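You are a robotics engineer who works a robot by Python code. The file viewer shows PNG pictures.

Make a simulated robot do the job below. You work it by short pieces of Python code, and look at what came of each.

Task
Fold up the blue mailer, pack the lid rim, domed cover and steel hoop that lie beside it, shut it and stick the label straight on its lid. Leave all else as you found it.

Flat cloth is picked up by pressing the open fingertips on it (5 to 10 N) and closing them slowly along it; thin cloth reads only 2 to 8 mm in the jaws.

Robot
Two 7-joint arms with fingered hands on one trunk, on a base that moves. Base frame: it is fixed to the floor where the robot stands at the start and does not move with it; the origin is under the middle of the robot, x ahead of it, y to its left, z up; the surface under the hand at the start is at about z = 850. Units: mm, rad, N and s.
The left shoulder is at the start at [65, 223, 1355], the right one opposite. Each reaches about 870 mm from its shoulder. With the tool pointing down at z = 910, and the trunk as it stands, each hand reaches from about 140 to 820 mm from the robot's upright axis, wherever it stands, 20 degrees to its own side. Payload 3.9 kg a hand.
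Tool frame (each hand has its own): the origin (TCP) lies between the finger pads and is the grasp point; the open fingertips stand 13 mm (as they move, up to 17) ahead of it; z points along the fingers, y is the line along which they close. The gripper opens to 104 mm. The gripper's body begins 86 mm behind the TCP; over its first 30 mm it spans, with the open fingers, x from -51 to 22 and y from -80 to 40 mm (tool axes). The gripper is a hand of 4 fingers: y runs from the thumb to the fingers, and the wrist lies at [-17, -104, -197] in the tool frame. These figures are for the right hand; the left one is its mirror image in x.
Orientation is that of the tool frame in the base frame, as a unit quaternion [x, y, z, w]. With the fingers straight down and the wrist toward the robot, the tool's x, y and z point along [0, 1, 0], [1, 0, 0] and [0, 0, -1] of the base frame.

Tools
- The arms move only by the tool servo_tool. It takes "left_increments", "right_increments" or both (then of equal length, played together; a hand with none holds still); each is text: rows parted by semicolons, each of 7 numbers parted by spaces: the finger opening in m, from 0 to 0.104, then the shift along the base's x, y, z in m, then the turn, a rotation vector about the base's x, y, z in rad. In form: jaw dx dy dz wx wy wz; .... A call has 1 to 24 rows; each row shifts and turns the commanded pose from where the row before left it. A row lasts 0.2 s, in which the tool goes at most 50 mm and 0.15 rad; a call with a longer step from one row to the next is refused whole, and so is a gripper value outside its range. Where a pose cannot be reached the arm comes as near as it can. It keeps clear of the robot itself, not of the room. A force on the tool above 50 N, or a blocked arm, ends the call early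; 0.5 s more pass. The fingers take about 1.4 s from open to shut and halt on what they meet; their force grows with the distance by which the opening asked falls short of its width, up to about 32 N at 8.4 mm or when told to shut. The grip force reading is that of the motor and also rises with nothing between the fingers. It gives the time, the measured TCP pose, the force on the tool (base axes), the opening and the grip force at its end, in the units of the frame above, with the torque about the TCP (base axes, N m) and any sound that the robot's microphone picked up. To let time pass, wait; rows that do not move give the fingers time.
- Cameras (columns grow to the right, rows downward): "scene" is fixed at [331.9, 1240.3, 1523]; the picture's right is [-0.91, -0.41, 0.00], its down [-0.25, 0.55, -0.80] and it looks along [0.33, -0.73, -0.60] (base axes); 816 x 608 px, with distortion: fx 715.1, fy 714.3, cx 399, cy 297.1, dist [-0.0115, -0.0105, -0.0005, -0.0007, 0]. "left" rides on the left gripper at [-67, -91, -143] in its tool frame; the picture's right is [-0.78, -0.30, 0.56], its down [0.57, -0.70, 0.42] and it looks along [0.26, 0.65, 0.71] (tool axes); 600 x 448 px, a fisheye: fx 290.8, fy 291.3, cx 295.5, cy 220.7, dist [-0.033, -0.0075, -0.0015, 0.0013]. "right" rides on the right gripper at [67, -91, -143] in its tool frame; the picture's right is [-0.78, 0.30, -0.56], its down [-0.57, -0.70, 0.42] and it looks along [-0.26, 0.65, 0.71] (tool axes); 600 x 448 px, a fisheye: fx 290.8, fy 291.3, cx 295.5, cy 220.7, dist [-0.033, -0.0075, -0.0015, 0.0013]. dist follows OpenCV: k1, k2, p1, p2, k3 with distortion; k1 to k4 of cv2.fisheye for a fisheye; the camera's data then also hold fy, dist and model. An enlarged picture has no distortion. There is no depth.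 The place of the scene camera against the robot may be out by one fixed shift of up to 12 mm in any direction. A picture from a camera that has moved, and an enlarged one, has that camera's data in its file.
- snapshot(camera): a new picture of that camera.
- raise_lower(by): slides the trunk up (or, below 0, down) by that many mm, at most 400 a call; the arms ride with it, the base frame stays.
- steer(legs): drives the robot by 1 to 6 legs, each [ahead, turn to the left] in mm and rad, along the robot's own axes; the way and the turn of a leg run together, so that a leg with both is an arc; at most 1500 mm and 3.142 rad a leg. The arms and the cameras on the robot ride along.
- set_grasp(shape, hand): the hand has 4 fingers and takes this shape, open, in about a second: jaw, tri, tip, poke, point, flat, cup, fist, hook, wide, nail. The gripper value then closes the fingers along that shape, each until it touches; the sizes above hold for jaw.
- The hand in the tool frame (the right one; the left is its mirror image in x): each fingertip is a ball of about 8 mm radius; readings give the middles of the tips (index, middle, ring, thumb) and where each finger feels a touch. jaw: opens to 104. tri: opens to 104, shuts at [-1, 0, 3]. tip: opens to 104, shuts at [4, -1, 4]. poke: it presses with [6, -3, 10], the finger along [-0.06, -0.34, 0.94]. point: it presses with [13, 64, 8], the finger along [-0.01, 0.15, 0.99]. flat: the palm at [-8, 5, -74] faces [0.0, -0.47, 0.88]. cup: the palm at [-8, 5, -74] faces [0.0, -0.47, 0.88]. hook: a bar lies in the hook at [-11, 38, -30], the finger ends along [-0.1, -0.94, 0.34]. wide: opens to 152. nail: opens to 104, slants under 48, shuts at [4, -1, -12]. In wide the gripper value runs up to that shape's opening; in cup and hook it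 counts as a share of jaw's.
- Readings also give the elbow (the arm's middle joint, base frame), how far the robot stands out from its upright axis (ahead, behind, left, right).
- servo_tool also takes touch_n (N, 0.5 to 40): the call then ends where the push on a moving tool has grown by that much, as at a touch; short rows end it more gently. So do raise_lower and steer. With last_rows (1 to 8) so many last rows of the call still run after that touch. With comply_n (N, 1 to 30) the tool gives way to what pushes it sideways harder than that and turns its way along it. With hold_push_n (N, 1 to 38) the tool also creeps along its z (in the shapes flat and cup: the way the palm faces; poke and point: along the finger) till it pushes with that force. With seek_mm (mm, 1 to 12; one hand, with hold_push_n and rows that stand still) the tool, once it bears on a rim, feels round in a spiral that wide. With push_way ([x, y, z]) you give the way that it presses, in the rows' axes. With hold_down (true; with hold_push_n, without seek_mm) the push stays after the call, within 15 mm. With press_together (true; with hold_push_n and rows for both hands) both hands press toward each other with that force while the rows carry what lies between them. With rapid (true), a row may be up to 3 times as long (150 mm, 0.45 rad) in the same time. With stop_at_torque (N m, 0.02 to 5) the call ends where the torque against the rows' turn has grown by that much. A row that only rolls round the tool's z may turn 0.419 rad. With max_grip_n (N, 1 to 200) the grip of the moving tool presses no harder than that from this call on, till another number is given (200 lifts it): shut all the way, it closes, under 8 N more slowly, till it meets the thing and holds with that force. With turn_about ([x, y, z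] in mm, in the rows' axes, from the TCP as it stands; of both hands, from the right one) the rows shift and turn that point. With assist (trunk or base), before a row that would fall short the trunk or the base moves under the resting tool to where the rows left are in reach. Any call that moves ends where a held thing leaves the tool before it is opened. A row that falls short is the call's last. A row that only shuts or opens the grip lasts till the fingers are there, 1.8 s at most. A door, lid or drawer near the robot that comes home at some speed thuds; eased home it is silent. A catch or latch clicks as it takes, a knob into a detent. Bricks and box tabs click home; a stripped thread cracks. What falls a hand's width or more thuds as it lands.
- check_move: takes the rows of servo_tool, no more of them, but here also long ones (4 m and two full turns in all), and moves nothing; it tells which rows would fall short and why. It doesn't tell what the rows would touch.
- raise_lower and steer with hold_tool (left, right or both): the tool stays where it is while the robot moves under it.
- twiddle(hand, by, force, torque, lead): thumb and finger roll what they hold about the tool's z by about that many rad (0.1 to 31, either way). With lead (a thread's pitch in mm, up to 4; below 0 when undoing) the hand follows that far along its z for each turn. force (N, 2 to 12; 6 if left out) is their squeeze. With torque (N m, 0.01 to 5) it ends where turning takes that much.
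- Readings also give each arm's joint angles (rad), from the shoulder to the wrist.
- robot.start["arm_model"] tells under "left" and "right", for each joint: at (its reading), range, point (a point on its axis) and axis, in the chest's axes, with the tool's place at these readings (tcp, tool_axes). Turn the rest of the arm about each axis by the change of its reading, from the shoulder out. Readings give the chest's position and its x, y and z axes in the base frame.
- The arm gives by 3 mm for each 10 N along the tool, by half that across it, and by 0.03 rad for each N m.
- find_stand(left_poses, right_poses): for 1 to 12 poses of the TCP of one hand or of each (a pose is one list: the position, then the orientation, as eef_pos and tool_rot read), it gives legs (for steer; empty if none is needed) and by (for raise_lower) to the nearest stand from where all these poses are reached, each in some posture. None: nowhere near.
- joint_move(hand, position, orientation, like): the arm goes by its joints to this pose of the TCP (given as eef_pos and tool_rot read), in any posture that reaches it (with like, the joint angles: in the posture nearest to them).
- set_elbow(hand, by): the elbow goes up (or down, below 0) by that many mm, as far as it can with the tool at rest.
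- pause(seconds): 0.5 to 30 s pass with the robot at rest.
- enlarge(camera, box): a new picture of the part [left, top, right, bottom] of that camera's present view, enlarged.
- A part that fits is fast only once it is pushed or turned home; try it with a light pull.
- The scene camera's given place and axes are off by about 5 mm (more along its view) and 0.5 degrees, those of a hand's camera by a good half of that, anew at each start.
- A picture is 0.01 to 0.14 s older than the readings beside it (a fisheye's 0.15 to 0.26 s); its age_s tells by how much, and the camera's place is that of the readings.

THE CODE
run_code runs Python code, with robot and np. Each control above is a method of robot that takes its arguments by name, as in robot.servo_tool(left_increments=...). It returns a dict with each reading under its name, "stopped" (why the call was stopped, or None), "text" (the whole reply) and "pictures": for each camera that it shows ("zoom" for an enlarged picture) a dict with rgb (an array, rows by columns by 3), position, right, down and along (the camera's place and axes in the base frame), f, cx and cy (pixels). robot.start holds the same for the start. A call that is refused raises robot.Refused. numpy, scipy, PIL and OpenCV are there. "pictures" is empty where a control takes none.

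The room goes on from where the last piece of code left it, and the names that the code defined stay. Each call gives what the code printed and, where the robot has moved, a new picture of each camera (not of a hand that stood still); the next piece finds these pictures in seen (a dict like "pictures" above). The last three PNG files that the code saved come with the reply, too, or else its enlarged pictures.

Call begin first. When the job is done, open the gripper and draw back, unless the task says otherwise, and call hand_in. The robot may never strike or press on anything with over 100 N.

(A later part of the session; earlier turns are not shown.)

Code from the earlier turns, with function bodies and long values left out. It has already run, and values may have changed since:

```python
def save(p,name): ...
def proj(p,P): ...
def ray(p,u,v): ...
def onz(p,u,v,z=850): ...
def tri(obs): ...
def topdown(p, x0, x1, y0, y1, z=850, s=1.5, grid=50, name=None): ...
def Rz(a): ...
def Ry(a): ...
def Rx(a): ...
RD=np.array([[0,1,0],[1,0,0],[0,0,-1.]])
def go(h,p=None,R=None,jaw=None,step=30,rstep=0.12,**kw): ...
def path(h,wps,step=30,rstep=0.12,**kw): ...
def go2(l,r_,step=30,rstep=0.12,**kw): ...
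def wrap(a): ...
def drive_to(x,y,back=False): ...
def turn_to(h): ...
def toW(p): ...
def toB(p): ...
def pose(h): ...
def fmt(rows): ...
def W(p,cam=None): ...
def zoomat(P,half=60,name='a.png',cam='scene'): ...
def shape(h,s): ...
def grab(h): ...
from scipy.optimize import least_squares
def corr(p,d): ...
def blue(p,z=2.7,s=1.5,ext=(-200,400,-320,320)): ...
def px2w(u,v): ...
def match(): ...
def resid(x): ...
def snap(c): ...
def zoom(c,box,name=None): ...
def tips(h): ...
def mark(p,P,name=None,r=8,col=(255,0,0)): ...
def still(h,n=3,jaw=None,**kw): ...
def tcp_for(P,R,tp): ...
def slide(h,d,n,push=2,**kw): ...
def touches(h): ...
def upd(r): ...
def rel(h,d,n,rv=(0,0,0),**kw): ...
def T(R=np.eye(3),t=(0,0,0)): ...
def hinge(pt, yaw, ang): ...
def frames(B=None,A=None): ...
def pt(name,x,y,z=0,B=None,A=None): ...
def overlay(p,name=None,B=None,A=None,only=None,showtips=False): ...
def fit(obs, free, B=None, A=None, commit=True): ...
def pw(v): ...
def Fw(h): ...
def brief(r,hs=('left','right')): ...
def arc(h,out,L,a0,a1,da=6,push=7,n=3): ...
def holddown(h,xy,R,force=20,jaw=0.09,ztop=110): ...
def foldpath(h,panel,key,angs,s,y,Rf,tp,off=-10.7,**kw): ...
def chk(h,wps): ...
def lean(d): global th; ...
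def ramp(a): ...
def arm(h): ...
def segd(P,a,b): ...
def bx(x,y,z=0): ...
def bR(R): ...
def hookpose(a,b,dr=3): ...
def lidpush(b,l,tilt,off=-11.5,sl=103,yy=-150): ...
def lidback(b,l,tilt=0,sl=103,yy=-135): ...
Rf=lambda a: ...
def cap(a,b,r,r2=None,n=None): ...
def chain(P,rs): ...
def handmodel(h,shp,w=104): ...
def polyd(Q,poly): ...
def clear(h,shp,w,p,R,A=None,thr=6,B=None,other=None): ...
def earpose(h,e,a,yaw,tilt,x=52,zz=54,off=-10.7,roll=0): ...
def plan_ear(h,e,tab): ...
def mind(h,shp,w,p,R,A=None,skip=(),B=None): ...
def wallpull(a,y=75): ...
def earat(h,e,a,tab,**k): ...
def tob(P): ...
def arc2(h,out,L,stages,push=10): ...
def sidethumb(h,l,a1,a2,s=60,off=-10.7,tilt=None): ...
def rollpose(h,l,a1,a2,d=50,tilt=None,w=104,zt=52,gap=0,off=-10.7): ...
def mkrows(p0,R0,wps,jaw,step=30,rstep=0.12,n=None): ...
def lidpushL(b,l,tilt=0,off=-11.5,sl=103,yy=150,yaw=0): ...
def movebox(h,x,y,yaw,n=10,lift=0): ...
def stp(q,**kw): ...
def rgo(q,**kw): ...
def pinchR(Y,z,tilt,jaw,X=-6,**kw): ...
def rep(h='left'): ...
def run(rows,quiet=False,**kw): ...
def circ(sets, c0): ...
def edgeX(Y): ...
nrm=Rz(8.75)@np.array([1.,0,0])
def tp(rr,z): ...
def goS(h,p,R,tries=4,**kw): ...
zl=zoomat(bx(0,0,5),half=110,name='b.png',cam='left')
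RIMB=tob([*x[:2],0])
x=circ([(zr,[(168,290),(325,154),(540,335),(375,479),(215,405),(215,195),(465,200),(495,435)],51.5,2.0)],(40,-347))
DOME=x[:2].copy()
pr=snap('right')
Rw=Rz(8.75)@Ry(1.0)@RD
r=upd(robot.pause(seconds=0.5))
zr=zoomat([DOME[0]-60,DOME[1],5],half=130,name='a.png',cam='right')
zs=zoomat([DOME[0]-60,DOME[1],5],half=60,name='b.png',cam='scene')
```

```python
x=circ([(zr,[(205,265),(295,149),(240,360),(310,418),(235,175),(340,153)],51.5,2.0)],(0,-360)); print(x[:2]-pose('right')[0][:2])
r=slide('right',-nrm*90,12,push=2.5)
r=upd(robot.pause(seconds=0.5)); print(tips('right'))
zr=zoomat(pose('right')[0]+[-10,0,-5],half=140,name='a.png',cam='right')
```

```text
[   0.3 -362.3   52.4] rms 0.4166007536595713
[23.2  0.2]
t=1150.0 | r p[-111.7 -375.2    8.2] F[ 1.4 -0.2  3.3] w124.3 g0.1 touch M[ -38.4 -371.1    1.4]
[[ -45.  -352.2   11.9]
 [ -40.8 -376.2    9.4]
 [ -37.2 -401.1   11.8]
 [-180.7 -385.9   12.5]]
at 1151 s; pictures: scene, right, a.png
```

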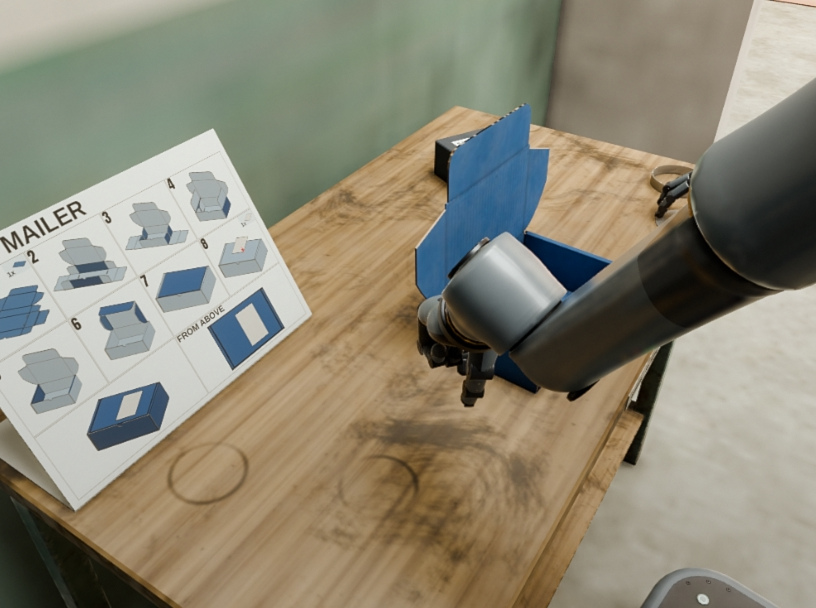

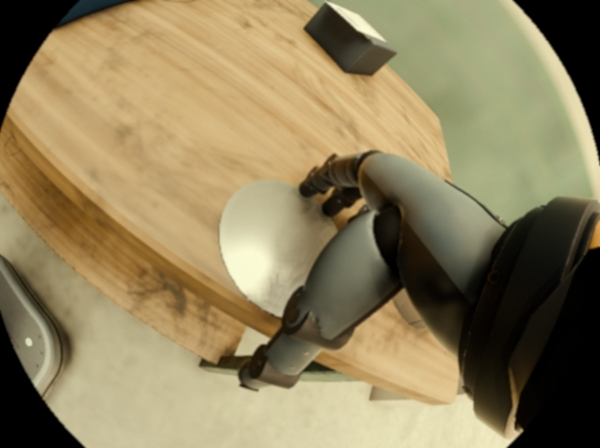

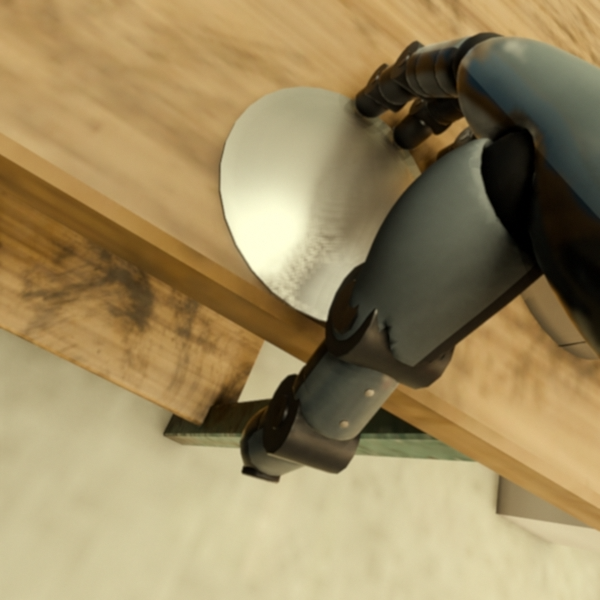

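```python
x=circ([(zr,[(219,185),(305,87),(255,275),(322,322),(250,108),(345,97)],51.5,2.0)],(-90,-370)); DOME=x[:2].copy()
Es=np.array([onz(zr,*q,0) for q in [(0,133),(150,221),(450,408),(599,500)]]); print(Es,[edgeX(e[1]) for e in Es])
ce=np.polyfit(Es[:,1],Es[:,0],1); print(ce)
d=(DOME[0]-np.polyval(ce,DOME[1]))*nrm[0]; print('inside',d)
r=slide('right',-nrm*(d-17),8,push=2.5)
r=upd(robot.pause(seconds=0.5))
zr=zoomat(pose('right')[0]+[10,0,-5],half=130,name='a.png',cam='right')
```

```text
[ -90.2 -368.9   52.1] rms 0.25295366366279526
[[-157.1 -271.8    0. ]
 [-149.  -320.3    0. ]
 [-130.6 -453.7    0. ]
 [-117.7 -545.2    0. ]] [np.float64(-158.10034032708413), np.float64(-150.63162913391955), np.float64(-130.08778457946184), np.float64(-116.00408840690943)]
[  -0.1 -195.2]
inside 51.910247570179
t=1152.5 | r p[-144.8 -381.8    7.7] F[ 0.8 -0.2  0.4] w123.9 g0.0 touch M[ -75.6 -380.8    0. ]
at 1153 s; pictures: scene, right, a.png
```

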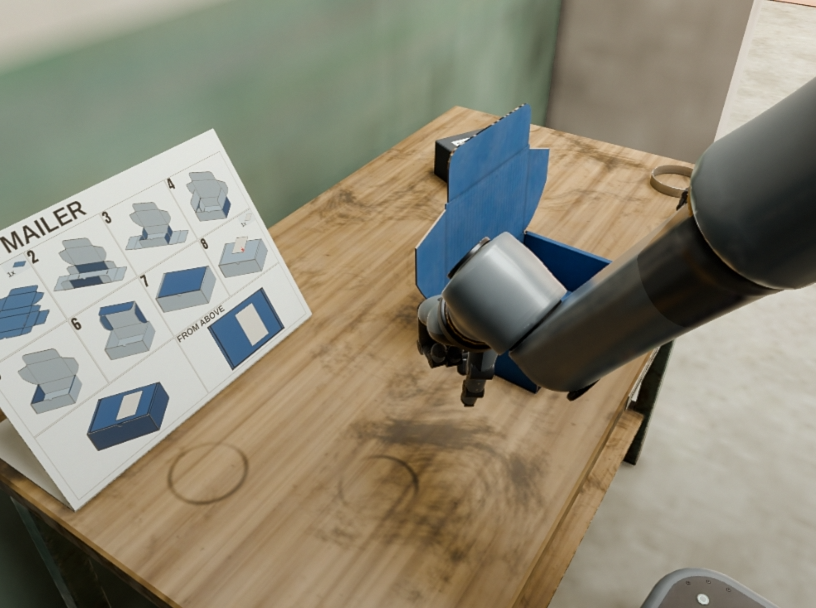

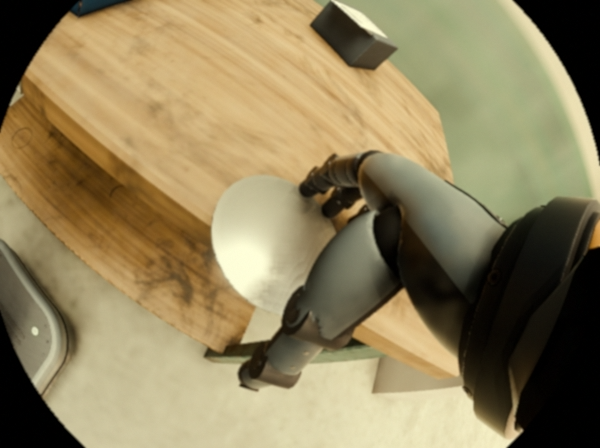

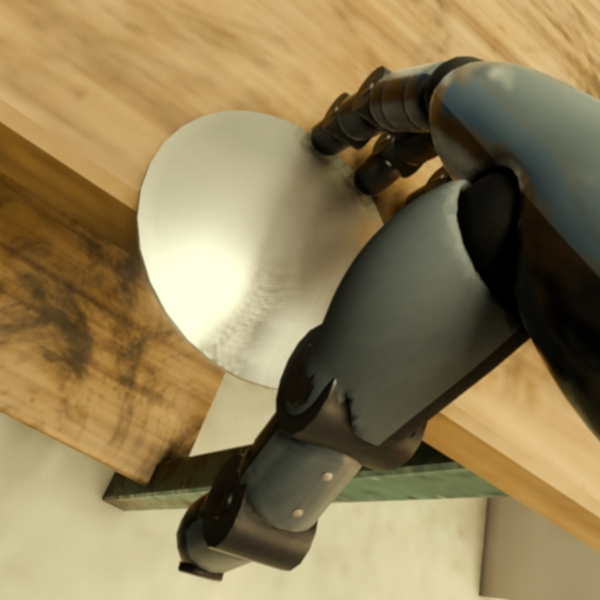

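```python
x=circ([(zr,[(137,222),(240,110),(185,335),(275,388),(165,143),(300,127),(225,368)],51.5,2.0)],(-125,-370)); DOME=x[:2].copy()
d=(DOME[0]-np.polyval(ce,DOME[1]))*nrm[0]; print('inside',d)
r=rel('right',[0,0,10],3,quiet=True)
r=rel('right',[0,0,60],4,quiet=True)
shape('right','jaw')
r=still('right',5,jaw=0.04,quiet=True)
Rg=Rz(8.3)@Ry(-82)@RD; C=np.array([*DOME,0]); nr2=Rz(8.3)@np.array([1.,0,0]); lat2=Rz(8.3)@np.array([0,1.,0])
def dp(rr,z): return C-nr2*rr+lat2*2+[0,0,z]
wps=[(dp(90,80),Rz(8.3)@Ry(-30)@RD),(dp(105,40),Rz(8.3)@Ry(-65)@RD),(dp(90,8),Rg)]
chk('right',wps+[(dp(35,8),Rg)])
r=path('right',[(p,R,None) for p,R in wps],step=15,rstep=0.08)
print(arm('right'))
r=upd(robot.set_elbow(hand='left',by=-150))
r=upd(robot.pause(seconds=0.5)); print(r['right_fingertips'],tips('right'))
zr=zoomat(C-nr2*45,half=130,name='a.png',cam='right')
```

```text
[-126.  -367.3   52. ] rms 0.19078387375817205
inside 16.75265476879769
right jaw [[12.1, 59.4, 2.4], [-11.2, 59.1, 2.8], [-35.1, 60.3, -0.3], [1.3, -60.2, 1.3]] 94.3 None
every row is in reach
right fingertips at the last pose, as now bent (base frame): [[270.0, 22.0, 884.0], [268.0, 2.0, 885.0], [261.0, -18.0, 885.0], [260.0, 15.0, 828.0]]
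t=1162.9 | r p[-214.2 -378.6    8.4] F[-0.4  0.6  0. ] w39.7 g0.0
(array([-419.4, -424.1,  -67.2]), array([-569. , -347.1,  238.3]))
[[8.7, 28.2, 3.9], [-11.0, 28.0, 3.9], [-31.9, 28.2, 1.5], [0.0, -28.8, 3.0]] [[-207.6 -368.9   35.5]
 [-204.8 -388.4   35.2]
 [-204.1 -409.4   35.7]
 [-215.2 -378.6  -20.8]]
at 1166 s; pictures: scene, right, a.png
```

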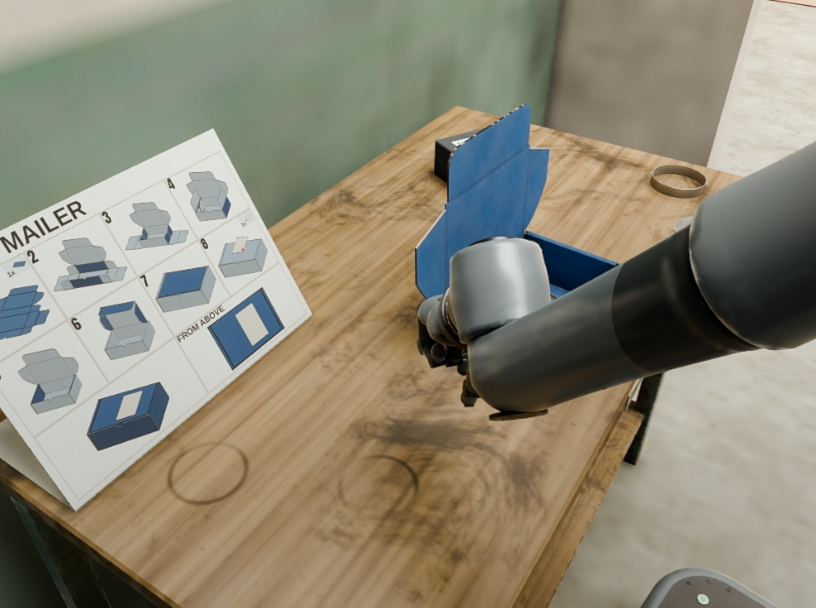

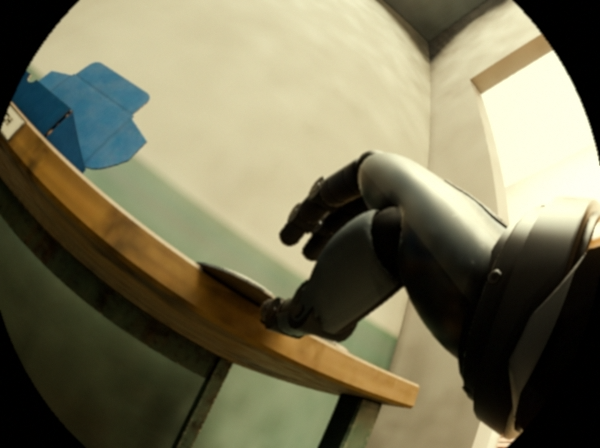

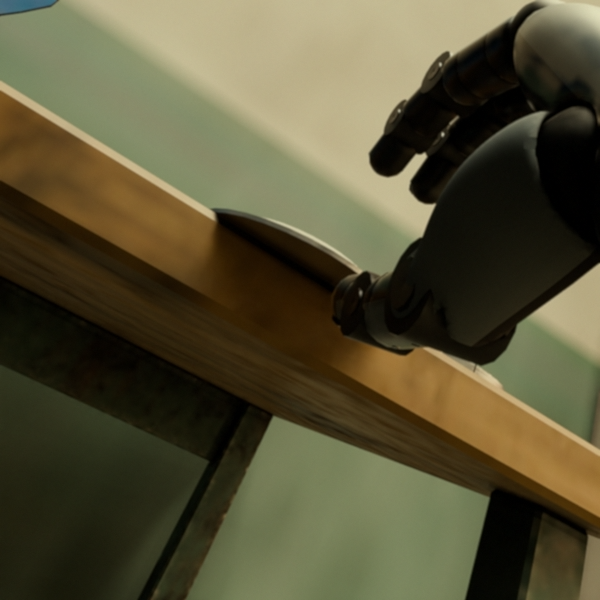

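```python
r=go('right',dp(50,10),Rg,step=10,quiet=True)
r=go('right',dp(34,10),Rg,step=3,touch_n=2)
print([(C-t)@nr2 for t in tips('right')],tips('right')[:,2])
r=go('right',dp(34,14),Rg,step=3,touch_n=2,quiet=True)
r=still('right',6,jaw=0.0,max_grip_n=6)
print(r['right_fingertips'],[(C-t)@nr2 for t in tips('right')],tips('right')[:,2])
r=upd(robot.pause(seconds=0.5))
zr=zoomat(C-nr2*35,half=110,name='a.png',cam='right')
zl=zoomat(C-nr2*25,half=35,name='b.png',cam='left')
```

```text
t=1169.0 | r p[-160.7 -368.9    9.5] F[-0.2 -0.8 -1.1] w39.7 g0.2
[np.float64(26.74996161692918), np.float64(26.65791150529587), np.float64(28.877902907519648), np.float64(35.64076329164385)] [ 36.9  36.6  37.1 -19.4]
t=1173.2 | r p[-159.1 -370.1   12.9] F[-0.1  0.1 -0.2] w3.3 g6.3 touch I[-155.9 -362.6    8. ] M[-153.4 -380.7    8.3] R[-153.8 -398.8    7. ] T[-158.  -370.1    3.6]
[[7.3, 1.8, 4.0], [-10.7, 2.8, 3.1], [-28.8, 1.7, -0.3], [0.3, -16.6, 1.8]] [np.float64(28.98208531155101), np.float64(29.799053469700542), np.float64(33.376458884593575), np.float64(33.664129299943376)] [14.1 15.3 14.8 -3.8]
at 1174 s; pictures: scene, right, a.png, b.png
```

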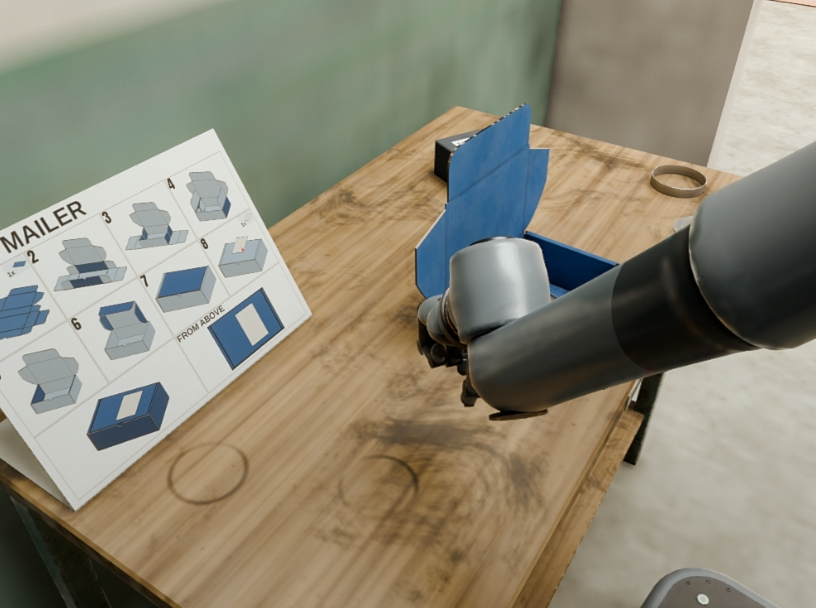

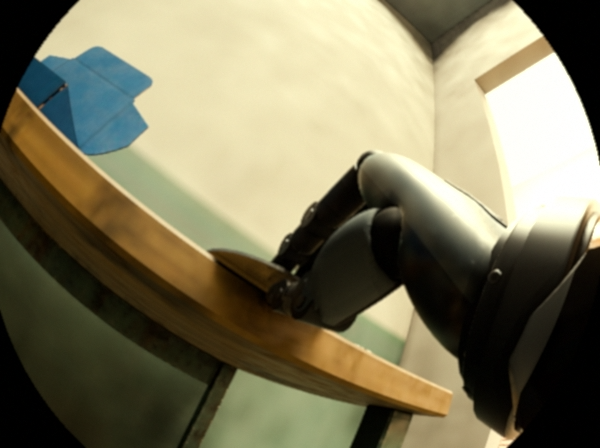

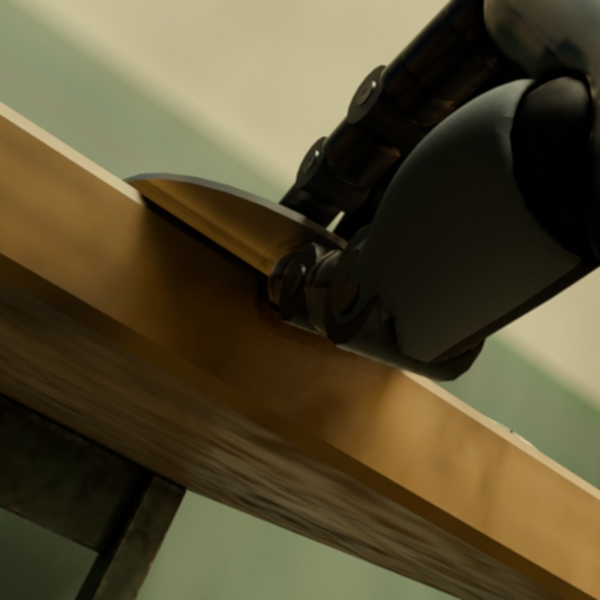

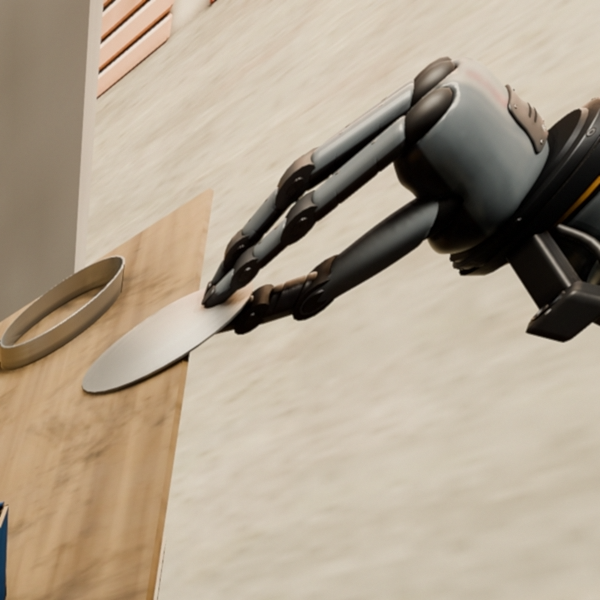

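```python
r=rel('right',[0,0,12],4,max_grip_n=9)
r=rel('right',[0,0,16],4,max_grip_n=15)
r=rel('right',nr2*15+[0,0,25],5)
r=upd(robot.pause(seconds=2)); brief(r,('right',)); print(r['right_fingertips'])
zr=zoomat(pose('right')[0],half=130,name='a.png',cam='right')
zl=zoomat(pose('right')[0],half=35,name='b.png',cam='left')
```

```text
t=1175.0 | r p[-159.3 -370.4   26.2] F[-0.5 -0.8 -1. ] w0.2 g8.8 touch I[-156.3 -363.2   22.3] M[-153.6 -380.6   21.6] R[-154.7 -399.    19.9] T[-157.4 -371.2   16.3]
t=1176.3 | r p[-158.5 -369.2   42.7] F[ 0.7  0.5 -1.8] w0.2 g14.7 touch I[-157.5 -361.7   38.1] M[-154.2 -379.9   38.1] R[-155.4 -398.6   37.4] T[-155.8 -369.3   33.3]
t=1177.7 | r p[-144.9 -368.7   66.9] F[ 0.9  1.2 -1.8] w0.2 g14.4 touch I[-143.6 -361.1   62.8] M[-140.2 -379.1   62.4] R[-140.7 -397.8   61.6] T[-141.3 -368.9   56.7]
t=1179.7 | r p[-144.9 -368.6   66.9] F[ 0.1  0.1 -1.4] w0.2 g14.6 touch I[-143.7 -360.9   62.9] M[-140.6 -379.    62.8] R[-141.8 -397.1   60.5] T[-141.5 -369.2   57.6]
[[7.3, 1.6, 3.8], [-11.2, 1.4, 5.1], [-29.3, 1.2, 0.1], [-0.9, -14.7, 2.8]]
at 1180 s; pictures: scene, right, a.png, b.png
```

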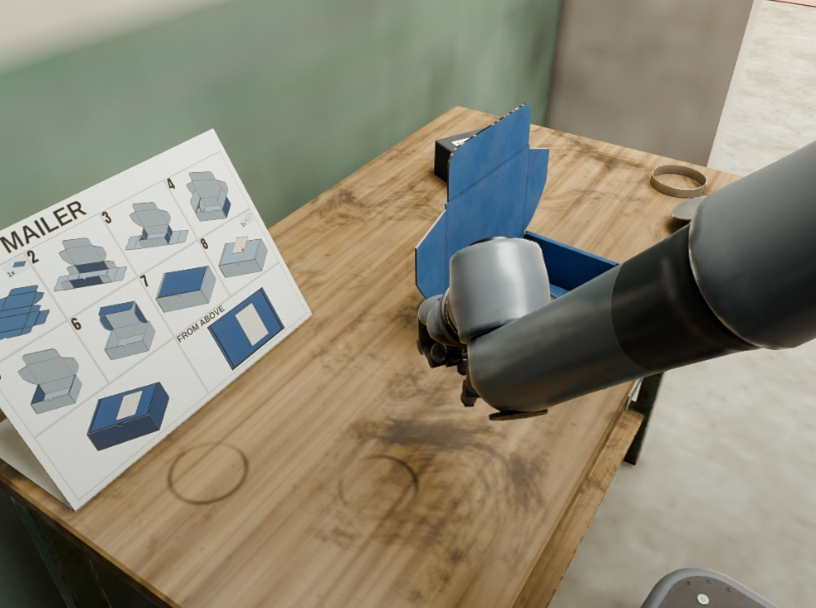

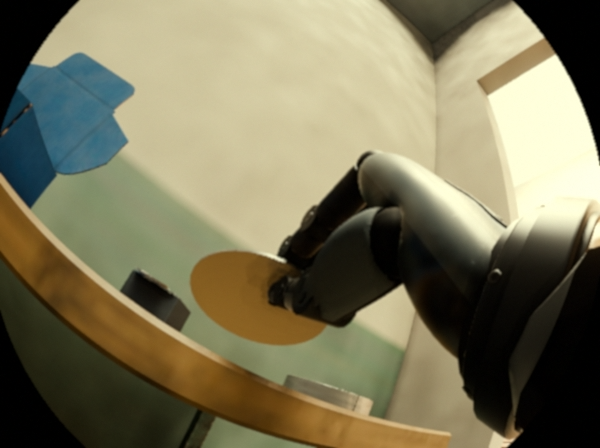

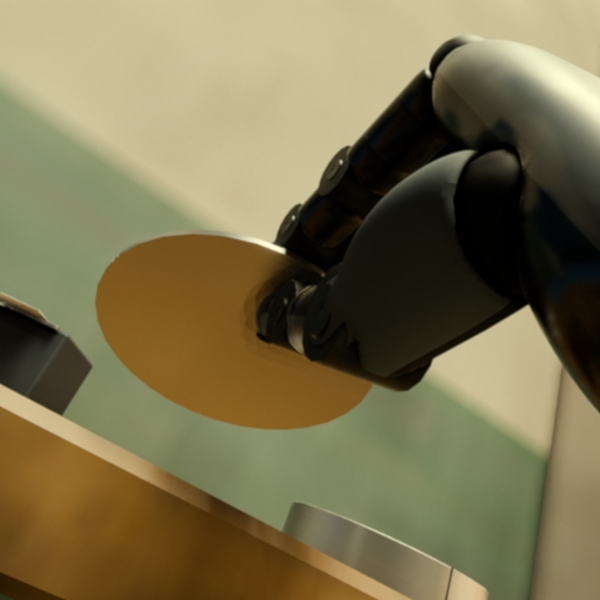

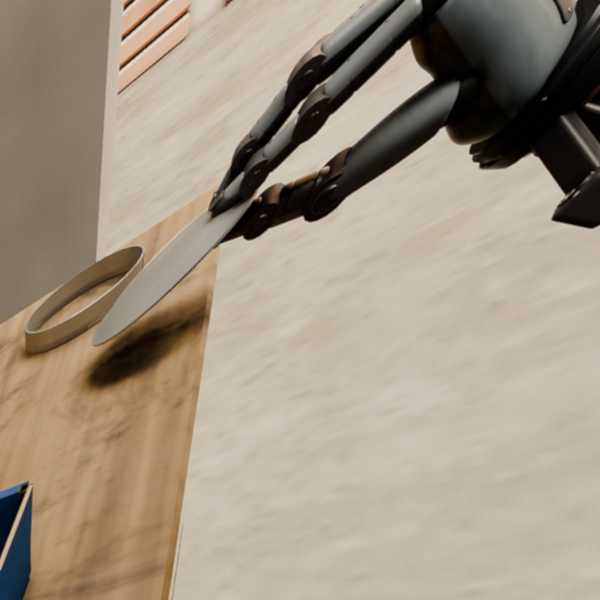

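```python
def fitdisc(obs,c0,n0,Rr=52):
    def f(x):
        c=x[:3]; n=np.array([x[3],x[4],1.]); n=Mn@n; n/=np.linalg.norm(n); o=[]
        a=np.cross(n,[0,1,0.1]);a/=np.linalg.norm(a);b=np.cross(n,a)
        t=np.linspace(0,2*np.pi,1441); P=c+Rr*(np.outer(np.cos(t),a)+np.outer(np.sin(t),b))
        for p,u,v in obs:
            d=ray(p,u,v); o.append(np.linalg.norm(np.cross(P-p['position'],d),axis=1).min())
        return o
    n0=np.array(n0,float)/np.linalg.norm(n0); a=np.cross([0,1,0.05],n0);a/=np.linalg.norm(a); Mn=np.c_[a,np.cross(n0,a),n0]
    s=least_squares(f,[*c0,0,0],diff_step=None,x_scale=[1,1,1,.02,.02]); n=Mn@np.array([s.x[3],s.x[4],1.]); n/=np.linalg.norm(n)
    print(np.round(s.fun,1)); return s.x[:3],n
pr_,Rr_=pose('right')
c,n=fitdisc([(zr,95,300),(zr,125,254),(zr,195,235),(zr,365,394),(zr,275,429),(zr,180,405),(zr,125,362),(zr,330,417),(zl,93,346),(zl,160,296),(zl,205,256)],pr_+nr2*32+[0,0,-22],[0.4,0.06,0.9])
DC_t=(c-pr_)@Rr_; DN_t=n@Rr_; print(c,n,DC_t,np.round(DN_t,3))
r=still('right',2,max_grip_n=22)
```

```text
[0.1 0.6 0.3 0.1 0.5 0.4 0.6 0.8 0.4 1.1 1.1]
[-110.1 -363.7   44.1] [0.4 0.  0.9] [ -0.  -17.8  37.9] [-0.   1.   0.2]
t=1180.3 | r p[-145.  -368.6   66.9] F[-0.  -0.1 -1.4] w0.2 g22.0 touch I[-142.5 -360.6   62.8] M[-141.2 -379.4   62.2] R[-141.5 -397.    60.3] T[-142.1 -367.8   57.6]
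at 1180 s; pictures: scene
```

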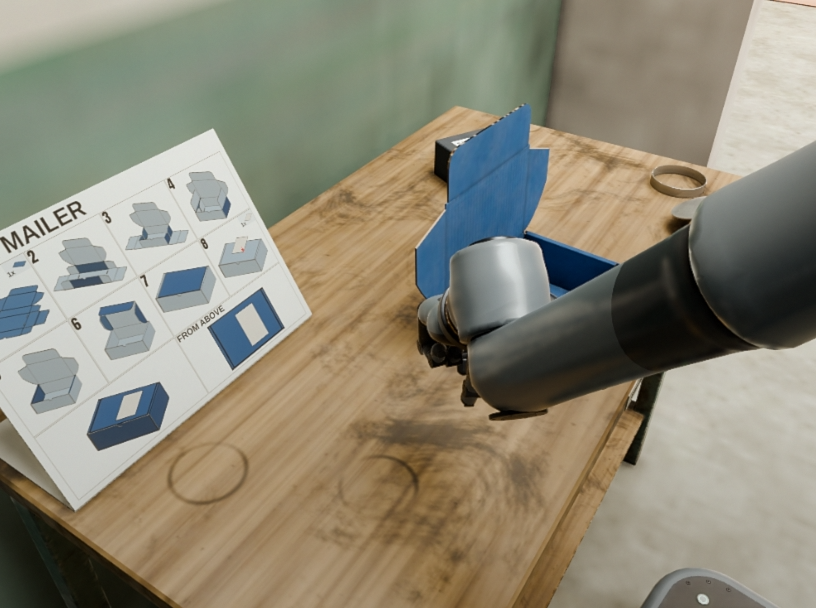

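```python
FR_t=DC_t+52*np.cross([1,0,0],DN_t)/np.linalg.norm(np.cross([1,0,0],DN_t)); print(FR_t)
YAWD=80; fw=bR(Rz(YAWD))@np.array([1.,0,0]); Fp=bx(12,105,3.2)
def Rd(th): return bR(Rz(YAWD)@Ry(-th)@RD)
TT20=np.array([0,-18.5,3.])
def laypose(phi,th,s=87,back=0):
    a=np.radians(phi); e=-fw*np.cos(a)+np.array([0,0,np.sin(a)]); m=fw*np.sin(a)+np.array([0,0,np.cos(a)])
    return tcp_for(Fp+s*e-4.6*m-fw*back,Rd(th),TT20),Rd(th)
p0=tcp_for(Fp,Rd(42),FR_t); print(tob(p0),clear('right','jaw',2,p0,Rd(42),thr=10),'|',clear('right','jaw',2,p0+[0,0,90]-fw*25,Rd(42),thr=10))
LP=[(61,42),(50,36),(38,30),(25,25),(13,20)]
for q in LP:
    p,R=laypose(*q); print(q,tob(p),clear('right','jaw',20,p,R,thr=10))
p,R=laypose(13,20,back=30); print(tob(p),clear('right','jaw',20,p,R,thr=10))
wD=[(np.array([-110,-350,115.]),Rz(15)@Ry(-60)@RD),(np.array([-70,-260,150.]),Rz(55)@Ry(-45)@RD),(bx(-25,-190,185),Rd(42)),(p0+[0,0,95]-fw*25,Rd(42))]
chk('right',wD+[(p0,Rd(42))]+[laypose(*q) for q in LP])
```

```text
[ -0.  -29.5  88.6]
[ 5.5 68.3 88.8]  | 
(61, 42) [ 6.  71.1 91.7] 
(50, 36) [ 4.  59.5 80.2] 
(38, 30) [ 2.1 49.  65. ] 
(25, 25) [ 0.7 40.7 46.3] 
(13, 20) [-0.1 36.6 27.4] T-base 7
[-5.3  7.1 27.4] T-base 7
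every row is in reach
right fingertips at the last pose, as now bent (base frame): [[510.0, 432.0, 874.0], [526.0, 425.0, 874.0], [542.0, 416.0, 877.0], [511.0, 415.0, 870.0]]
at 1180 s; pictures: scene
```

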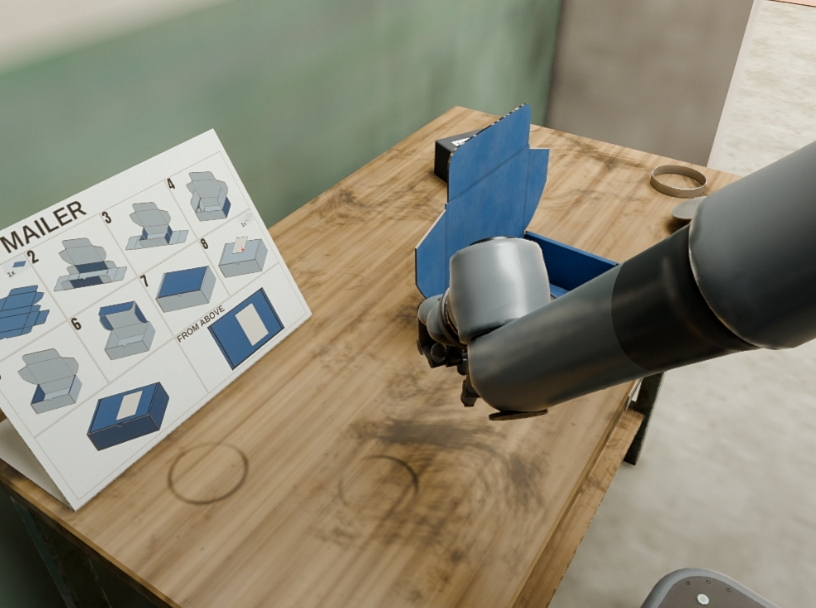

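```python
r=path('right',[(p,R,None) for p,R in wD],step=14,rstep=0.06)
if not r['stopped']:
    r=go('right',p0+[0,0,20]-fw*5,Rd(42),step=10)
r=upd(robot.pause(seconds=0.5)); brief(r,('right',))
zr=zoomat(bx(5,85,40),half=130,name='a.png',cam='right')
zl=zoomat(bx(5,60,70),half=70,name='b.png',cam='left')
```

```text
t=1185.7 | r p[ -56.3 -208.7  163.3] F[ 0.3  0.3 -1.4] w0.2 g21.8 touch I[ -62.6 -206.6  157.9] M[ -46.1 -212.8  157.5] R[ -31.5 -224.1  159.7] T[ -57.2 -212.1  154.6]
t=1190.9 | r p[-34.7 105.8 183.5] F[-0.8 -0.6 -2.3] w0.2 g22.1 touch I[-42.1 104.8 178.5] M[-23.8 103.3 178.1] R[ -5.8  99.5 179.1] T[-34.  101.  173.8]
t=1193.0 | r p[-36.5 123.6 109.4] F[-0.6  0.  -1.1] w0.2 g21.7 touch I[-43.4 123.  104.7] M[-25.4 121.5 103.3] R[ -8.2 116.9 105.8] T[-35.8 119.   99.9]
t=1193.5 | r p[-36.4 123.5 109.5] F[ 0.3  0.1 -1.7] w0.2 g21.8 touch I[-43.2 123.5 104.4] M[-25.3 120.6 104.3] R[ -8.1 117.4 105.3] T[-35.8 118.9  99.7]
at 1193 s; pictures: scene, right, a.png, b.png
```

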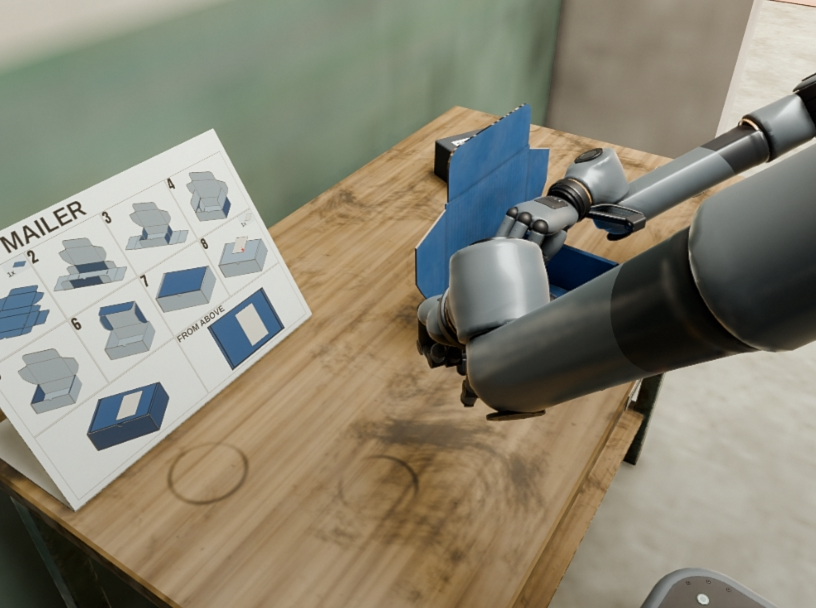

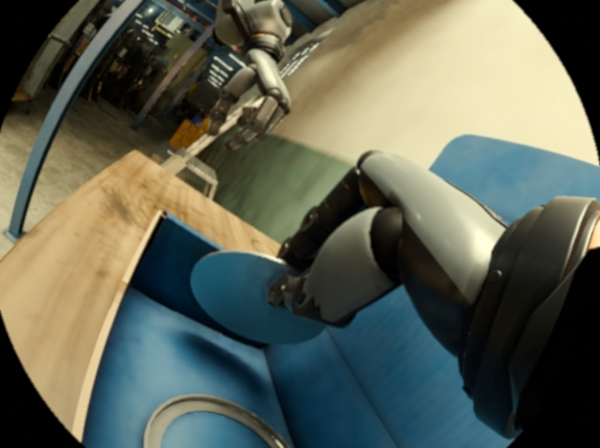

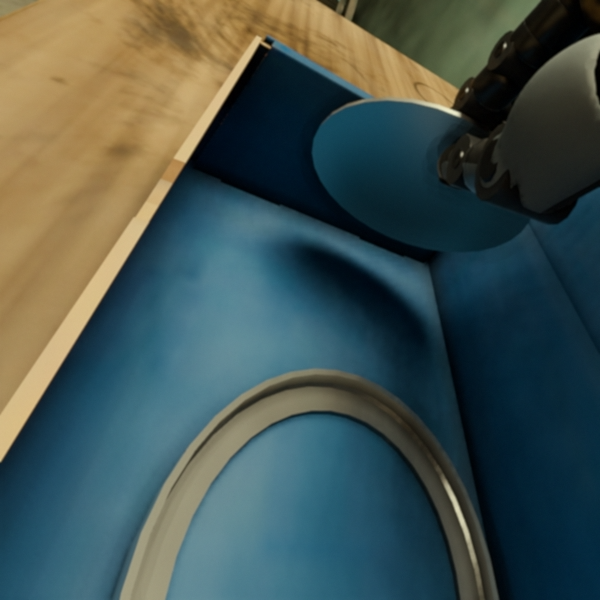

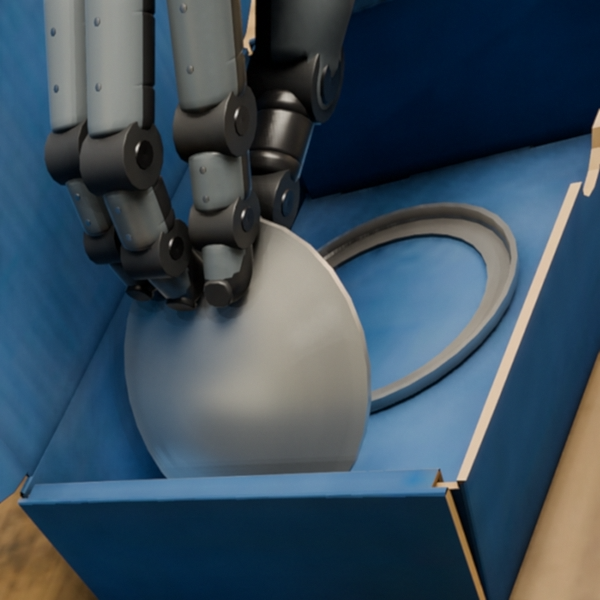

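```python
r=go('right',p0+[0,0,5],Rd(42),step=5,quiet=True)
r=go('right',p0+[0,0,-6],Rd(42),step=1.5,touch_n=1.5)
pr_,Rr_=pose('right'); print('far rim',tob(pr_+Rr_@FR_t))
```

```text
t=1197.0 STOP:stopped in row 8 (right hand): the force on the tool changed by as much as was asked; the commanded  | r p[-36.7 129.7  85.8] F[ 1.1 -0.4 -0.8] w0.2 g22.2 touch I[-43.8 129.6  80. ] M[-25.9 128.2  80.2] R[ -7.2 123.8  81.5] T[-36.3 125.6  76.9]
far rim [ 10.7 104.6   0.1]
at 1197 s; pictures: scene, right
```

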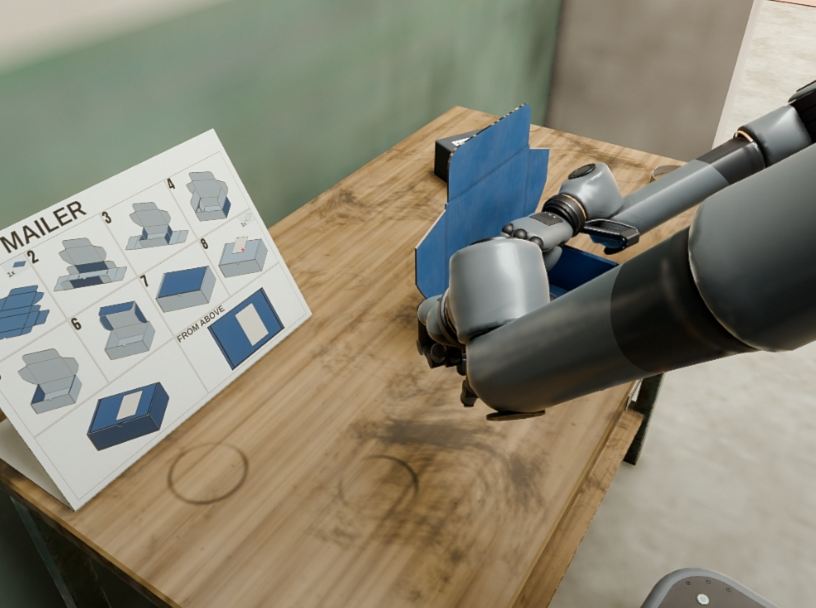

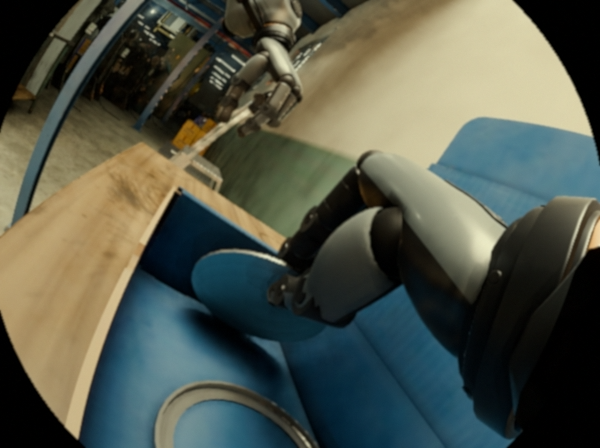

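```python
def laypose(phi,th,w,s=84,back=0):
    a=np.radians(phi); e=-fw*np.cos(a)+np.array([0,0,np.sin(a)]); m=fw*np.sin(a)+np.array([0,0,np.cos(a)])
    return tcp_for(Fp+s*e-4.6*m-fw*back,Rd(th),np.array([0,-(w/2+8.5),3.])),Rd(th)
r=still('right',4,jaw=0.008)
for q in [(55,39,9),(47,35,10),(38,30,13)]:
    p,R=laypose(*q); r=go('right',p,R,jaw=q[2]/1000,step=4,rstep=0.03)
    if r['stopped'] and 'held' not in r['stopped']: break
r=upd(robot.pause(seconds=0.5)); brief(r,('right',))
zr=zoomat(bx(5,65,30),half=130,name='a.png',cam='right')
zl=zoomat(bx(5,40,50),half=70,name='b.png',cam='left')
```

```text
t=1198.8 | r p[-36.7 129.3  85.8] F[-0.  -0.4 -0.7] w12.7 g0.2 touch T[-36.1 125.8  76.2]
t=1199.8 | r p[-37.3 124.5  80. ] F[ 0.  -1.5 -0.2] w7.7 g3.4 touch I[-44.2 127.9  77.1] R[-10.  122.4  78.1] T[-38.2 122.9  75.1]
t=1200.9 | r p[-35.4 116.8  71.4] F[-0.4 -0.3  0.7] w9.3 g0.0 touch T[-36.6 114.   67.9]
t=1202.2 | r p[-35.9 109.2  61.3] F[-1.1 -0.5 -0.6] w13.8 g0.0 touch T[-36.6 103.3  60.3]
t=1202.7 | r p[-35.8 109.2  61.6] F[ 0.  -0.1 -0.2] w13.2 g0.1 touch T[-37.1 102.2  58.9]
at 1203 s; pictures: scene, right, a.png, b.png
```

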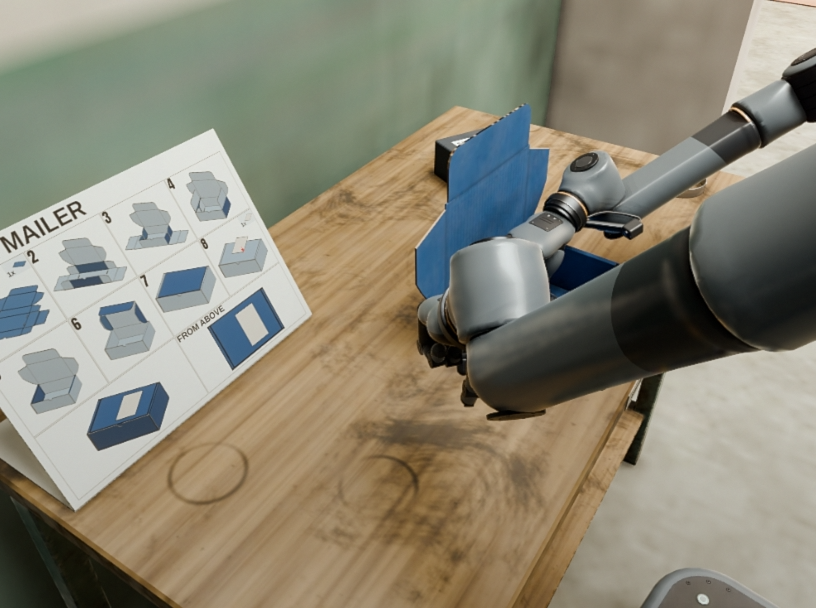

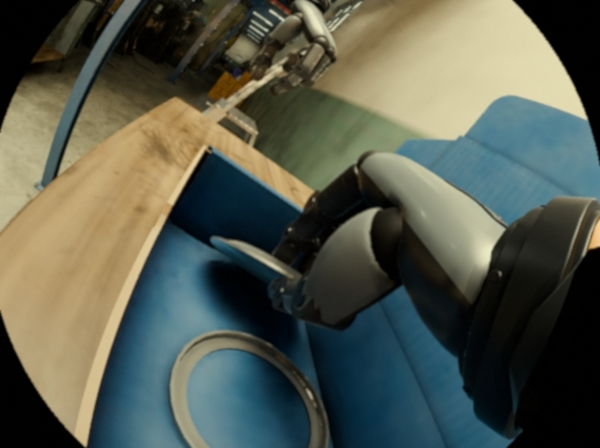

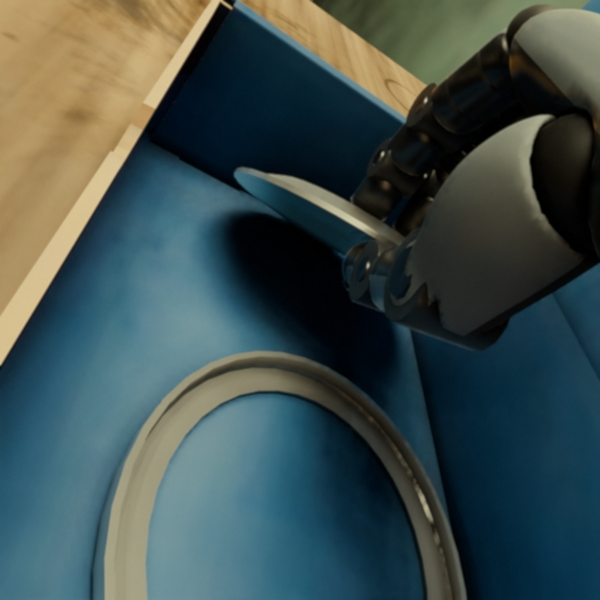

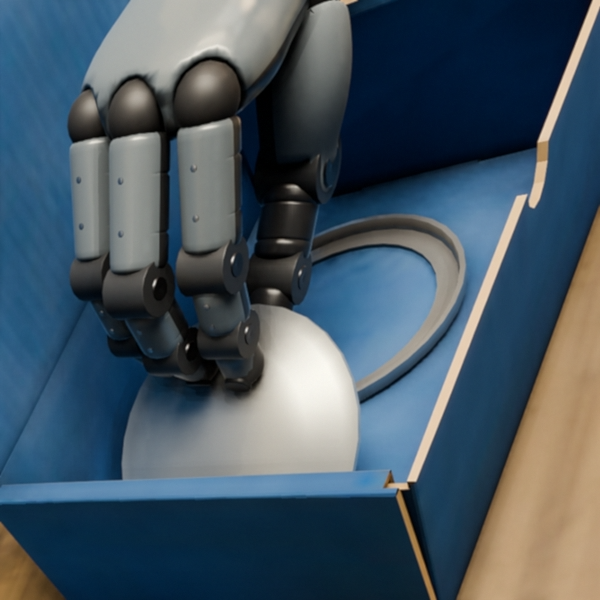

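```python
ok=True
for q in [(29,26,18),(21,23,26),(14,20,35)]:
    p,R=laypose(*q); r=go('right',p,R,jaw=q[2]/1000,step=4,rstep=0.03)
    if (r['stopped'] and 'held' not in r['stopped']) or np.linalg.norm(Fw('right'))>5: ok=False; break
if ok:
    p,R=laypose(13,20,35,back=32); r=goS('right',p,R,step=3)
    r=rel('right',[0,0,100]-fw*5,6)
r=upd(robot.pause(seconds=0.5)); brief(r,('right',))
zr=zoomat(bx(5,30,10),half=130,name='a.png',cam='right')
zl=zoomat(bx(5,20,30),half=70,name='b.png',cam='left')
```

```text
t=1203.8 | r p[-38.  106.   50.7] F[0.8 0.4 0. ] w17.8 g0.0 touch I[-45.3 116.8  46.5] M[-30.4 118.5  44.4] T[-39.   88.3  52.6]
t=1205.1 | r p[-36.9 105.7  39.2] F[-0.5 -0.1 -0.9] w28.3 g0.0 touch T[-37.9  82.9  37. ]
t=1206.2 | r p[-38.  107.9  30.7] F[-0.3 -0.7 -1.3] w38.1 g4.3 touch T[-39.9  80.3  29.6]
t=1208.3 STOP:stopped in row 8 (right hand): the held thing left the tool; the commanded pose is now the measured  | r p[-39.5  89.8  29. ] F[-0.3 -0.3  0. ] w35.3 g0.2
t=1209.7 | r p[-41.1  76.9  30.5] F[-0.   0.7  0.3] w36.2 g0.1
t=1211.2 | r p[-39.8  70.7 128.8] F[ 0.4  0.4 -0.4] w36.2 g0.0
t=1211.7 | r p[-39.7  70.9 128.6] F[-0.3  0.   0.2] w36.2 g0.0
at 1212 s; pictures: scene, right, a.png, b.png
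```

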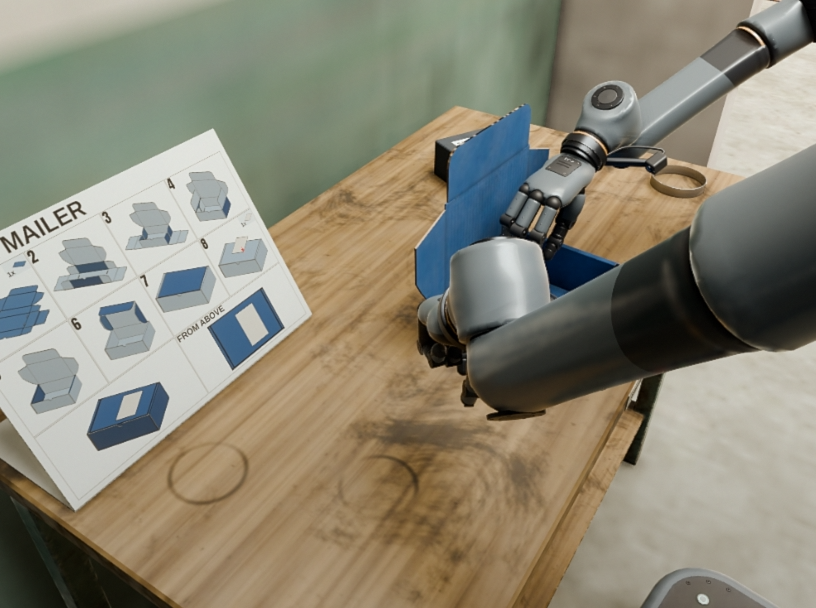

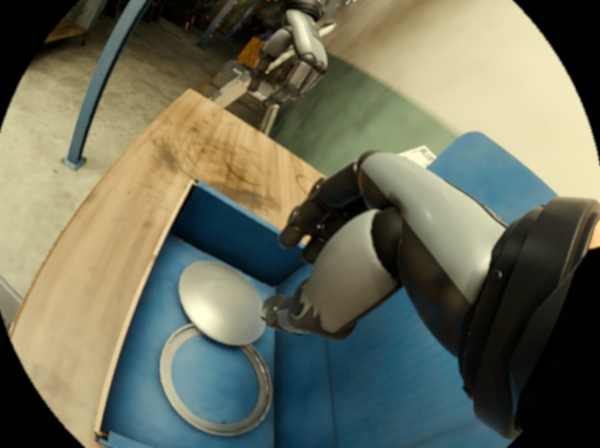

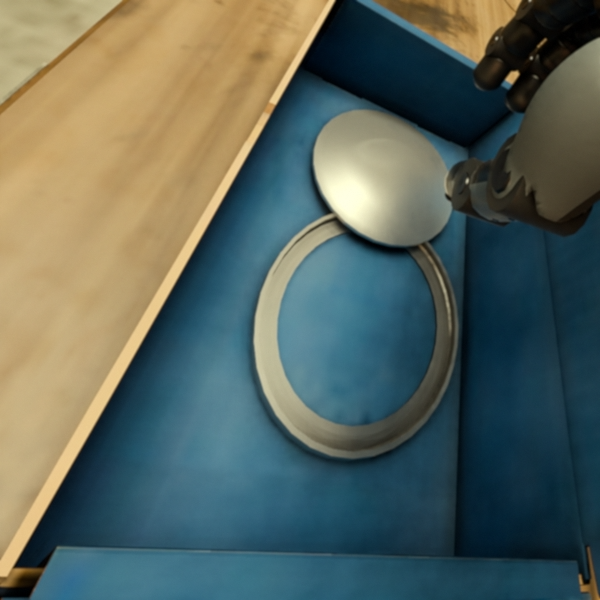

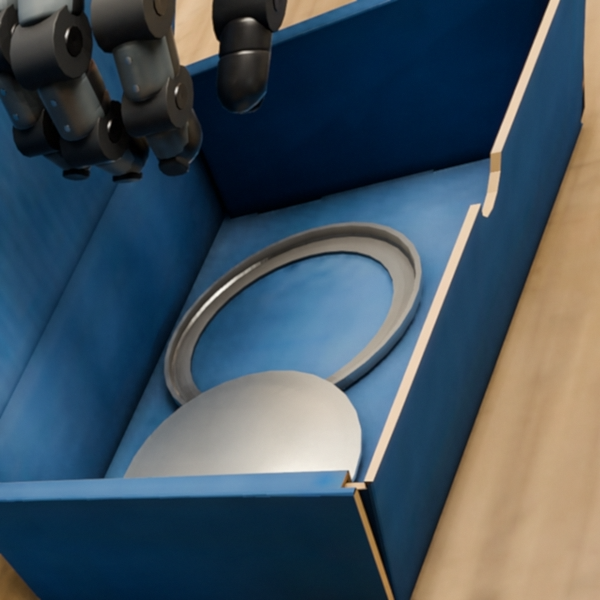

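```python
r=go('right',bx(-40,-250,150),bR(Rz(45)@RD),quiet=True)
r=go('right',[-40,-560,90],Rz(-5)@RD,quiet=True)
r=upd(robot.pause(seconds=0.5))
zr=zoomat([-13,-497,10],half=100,name='a.png',cam='right')
zs=zoomat([-13,-497,10],half=45,name='b.png',cam='scene')
```

```text
at 1218 s; pictures: scene, right, a.png, b.png
```

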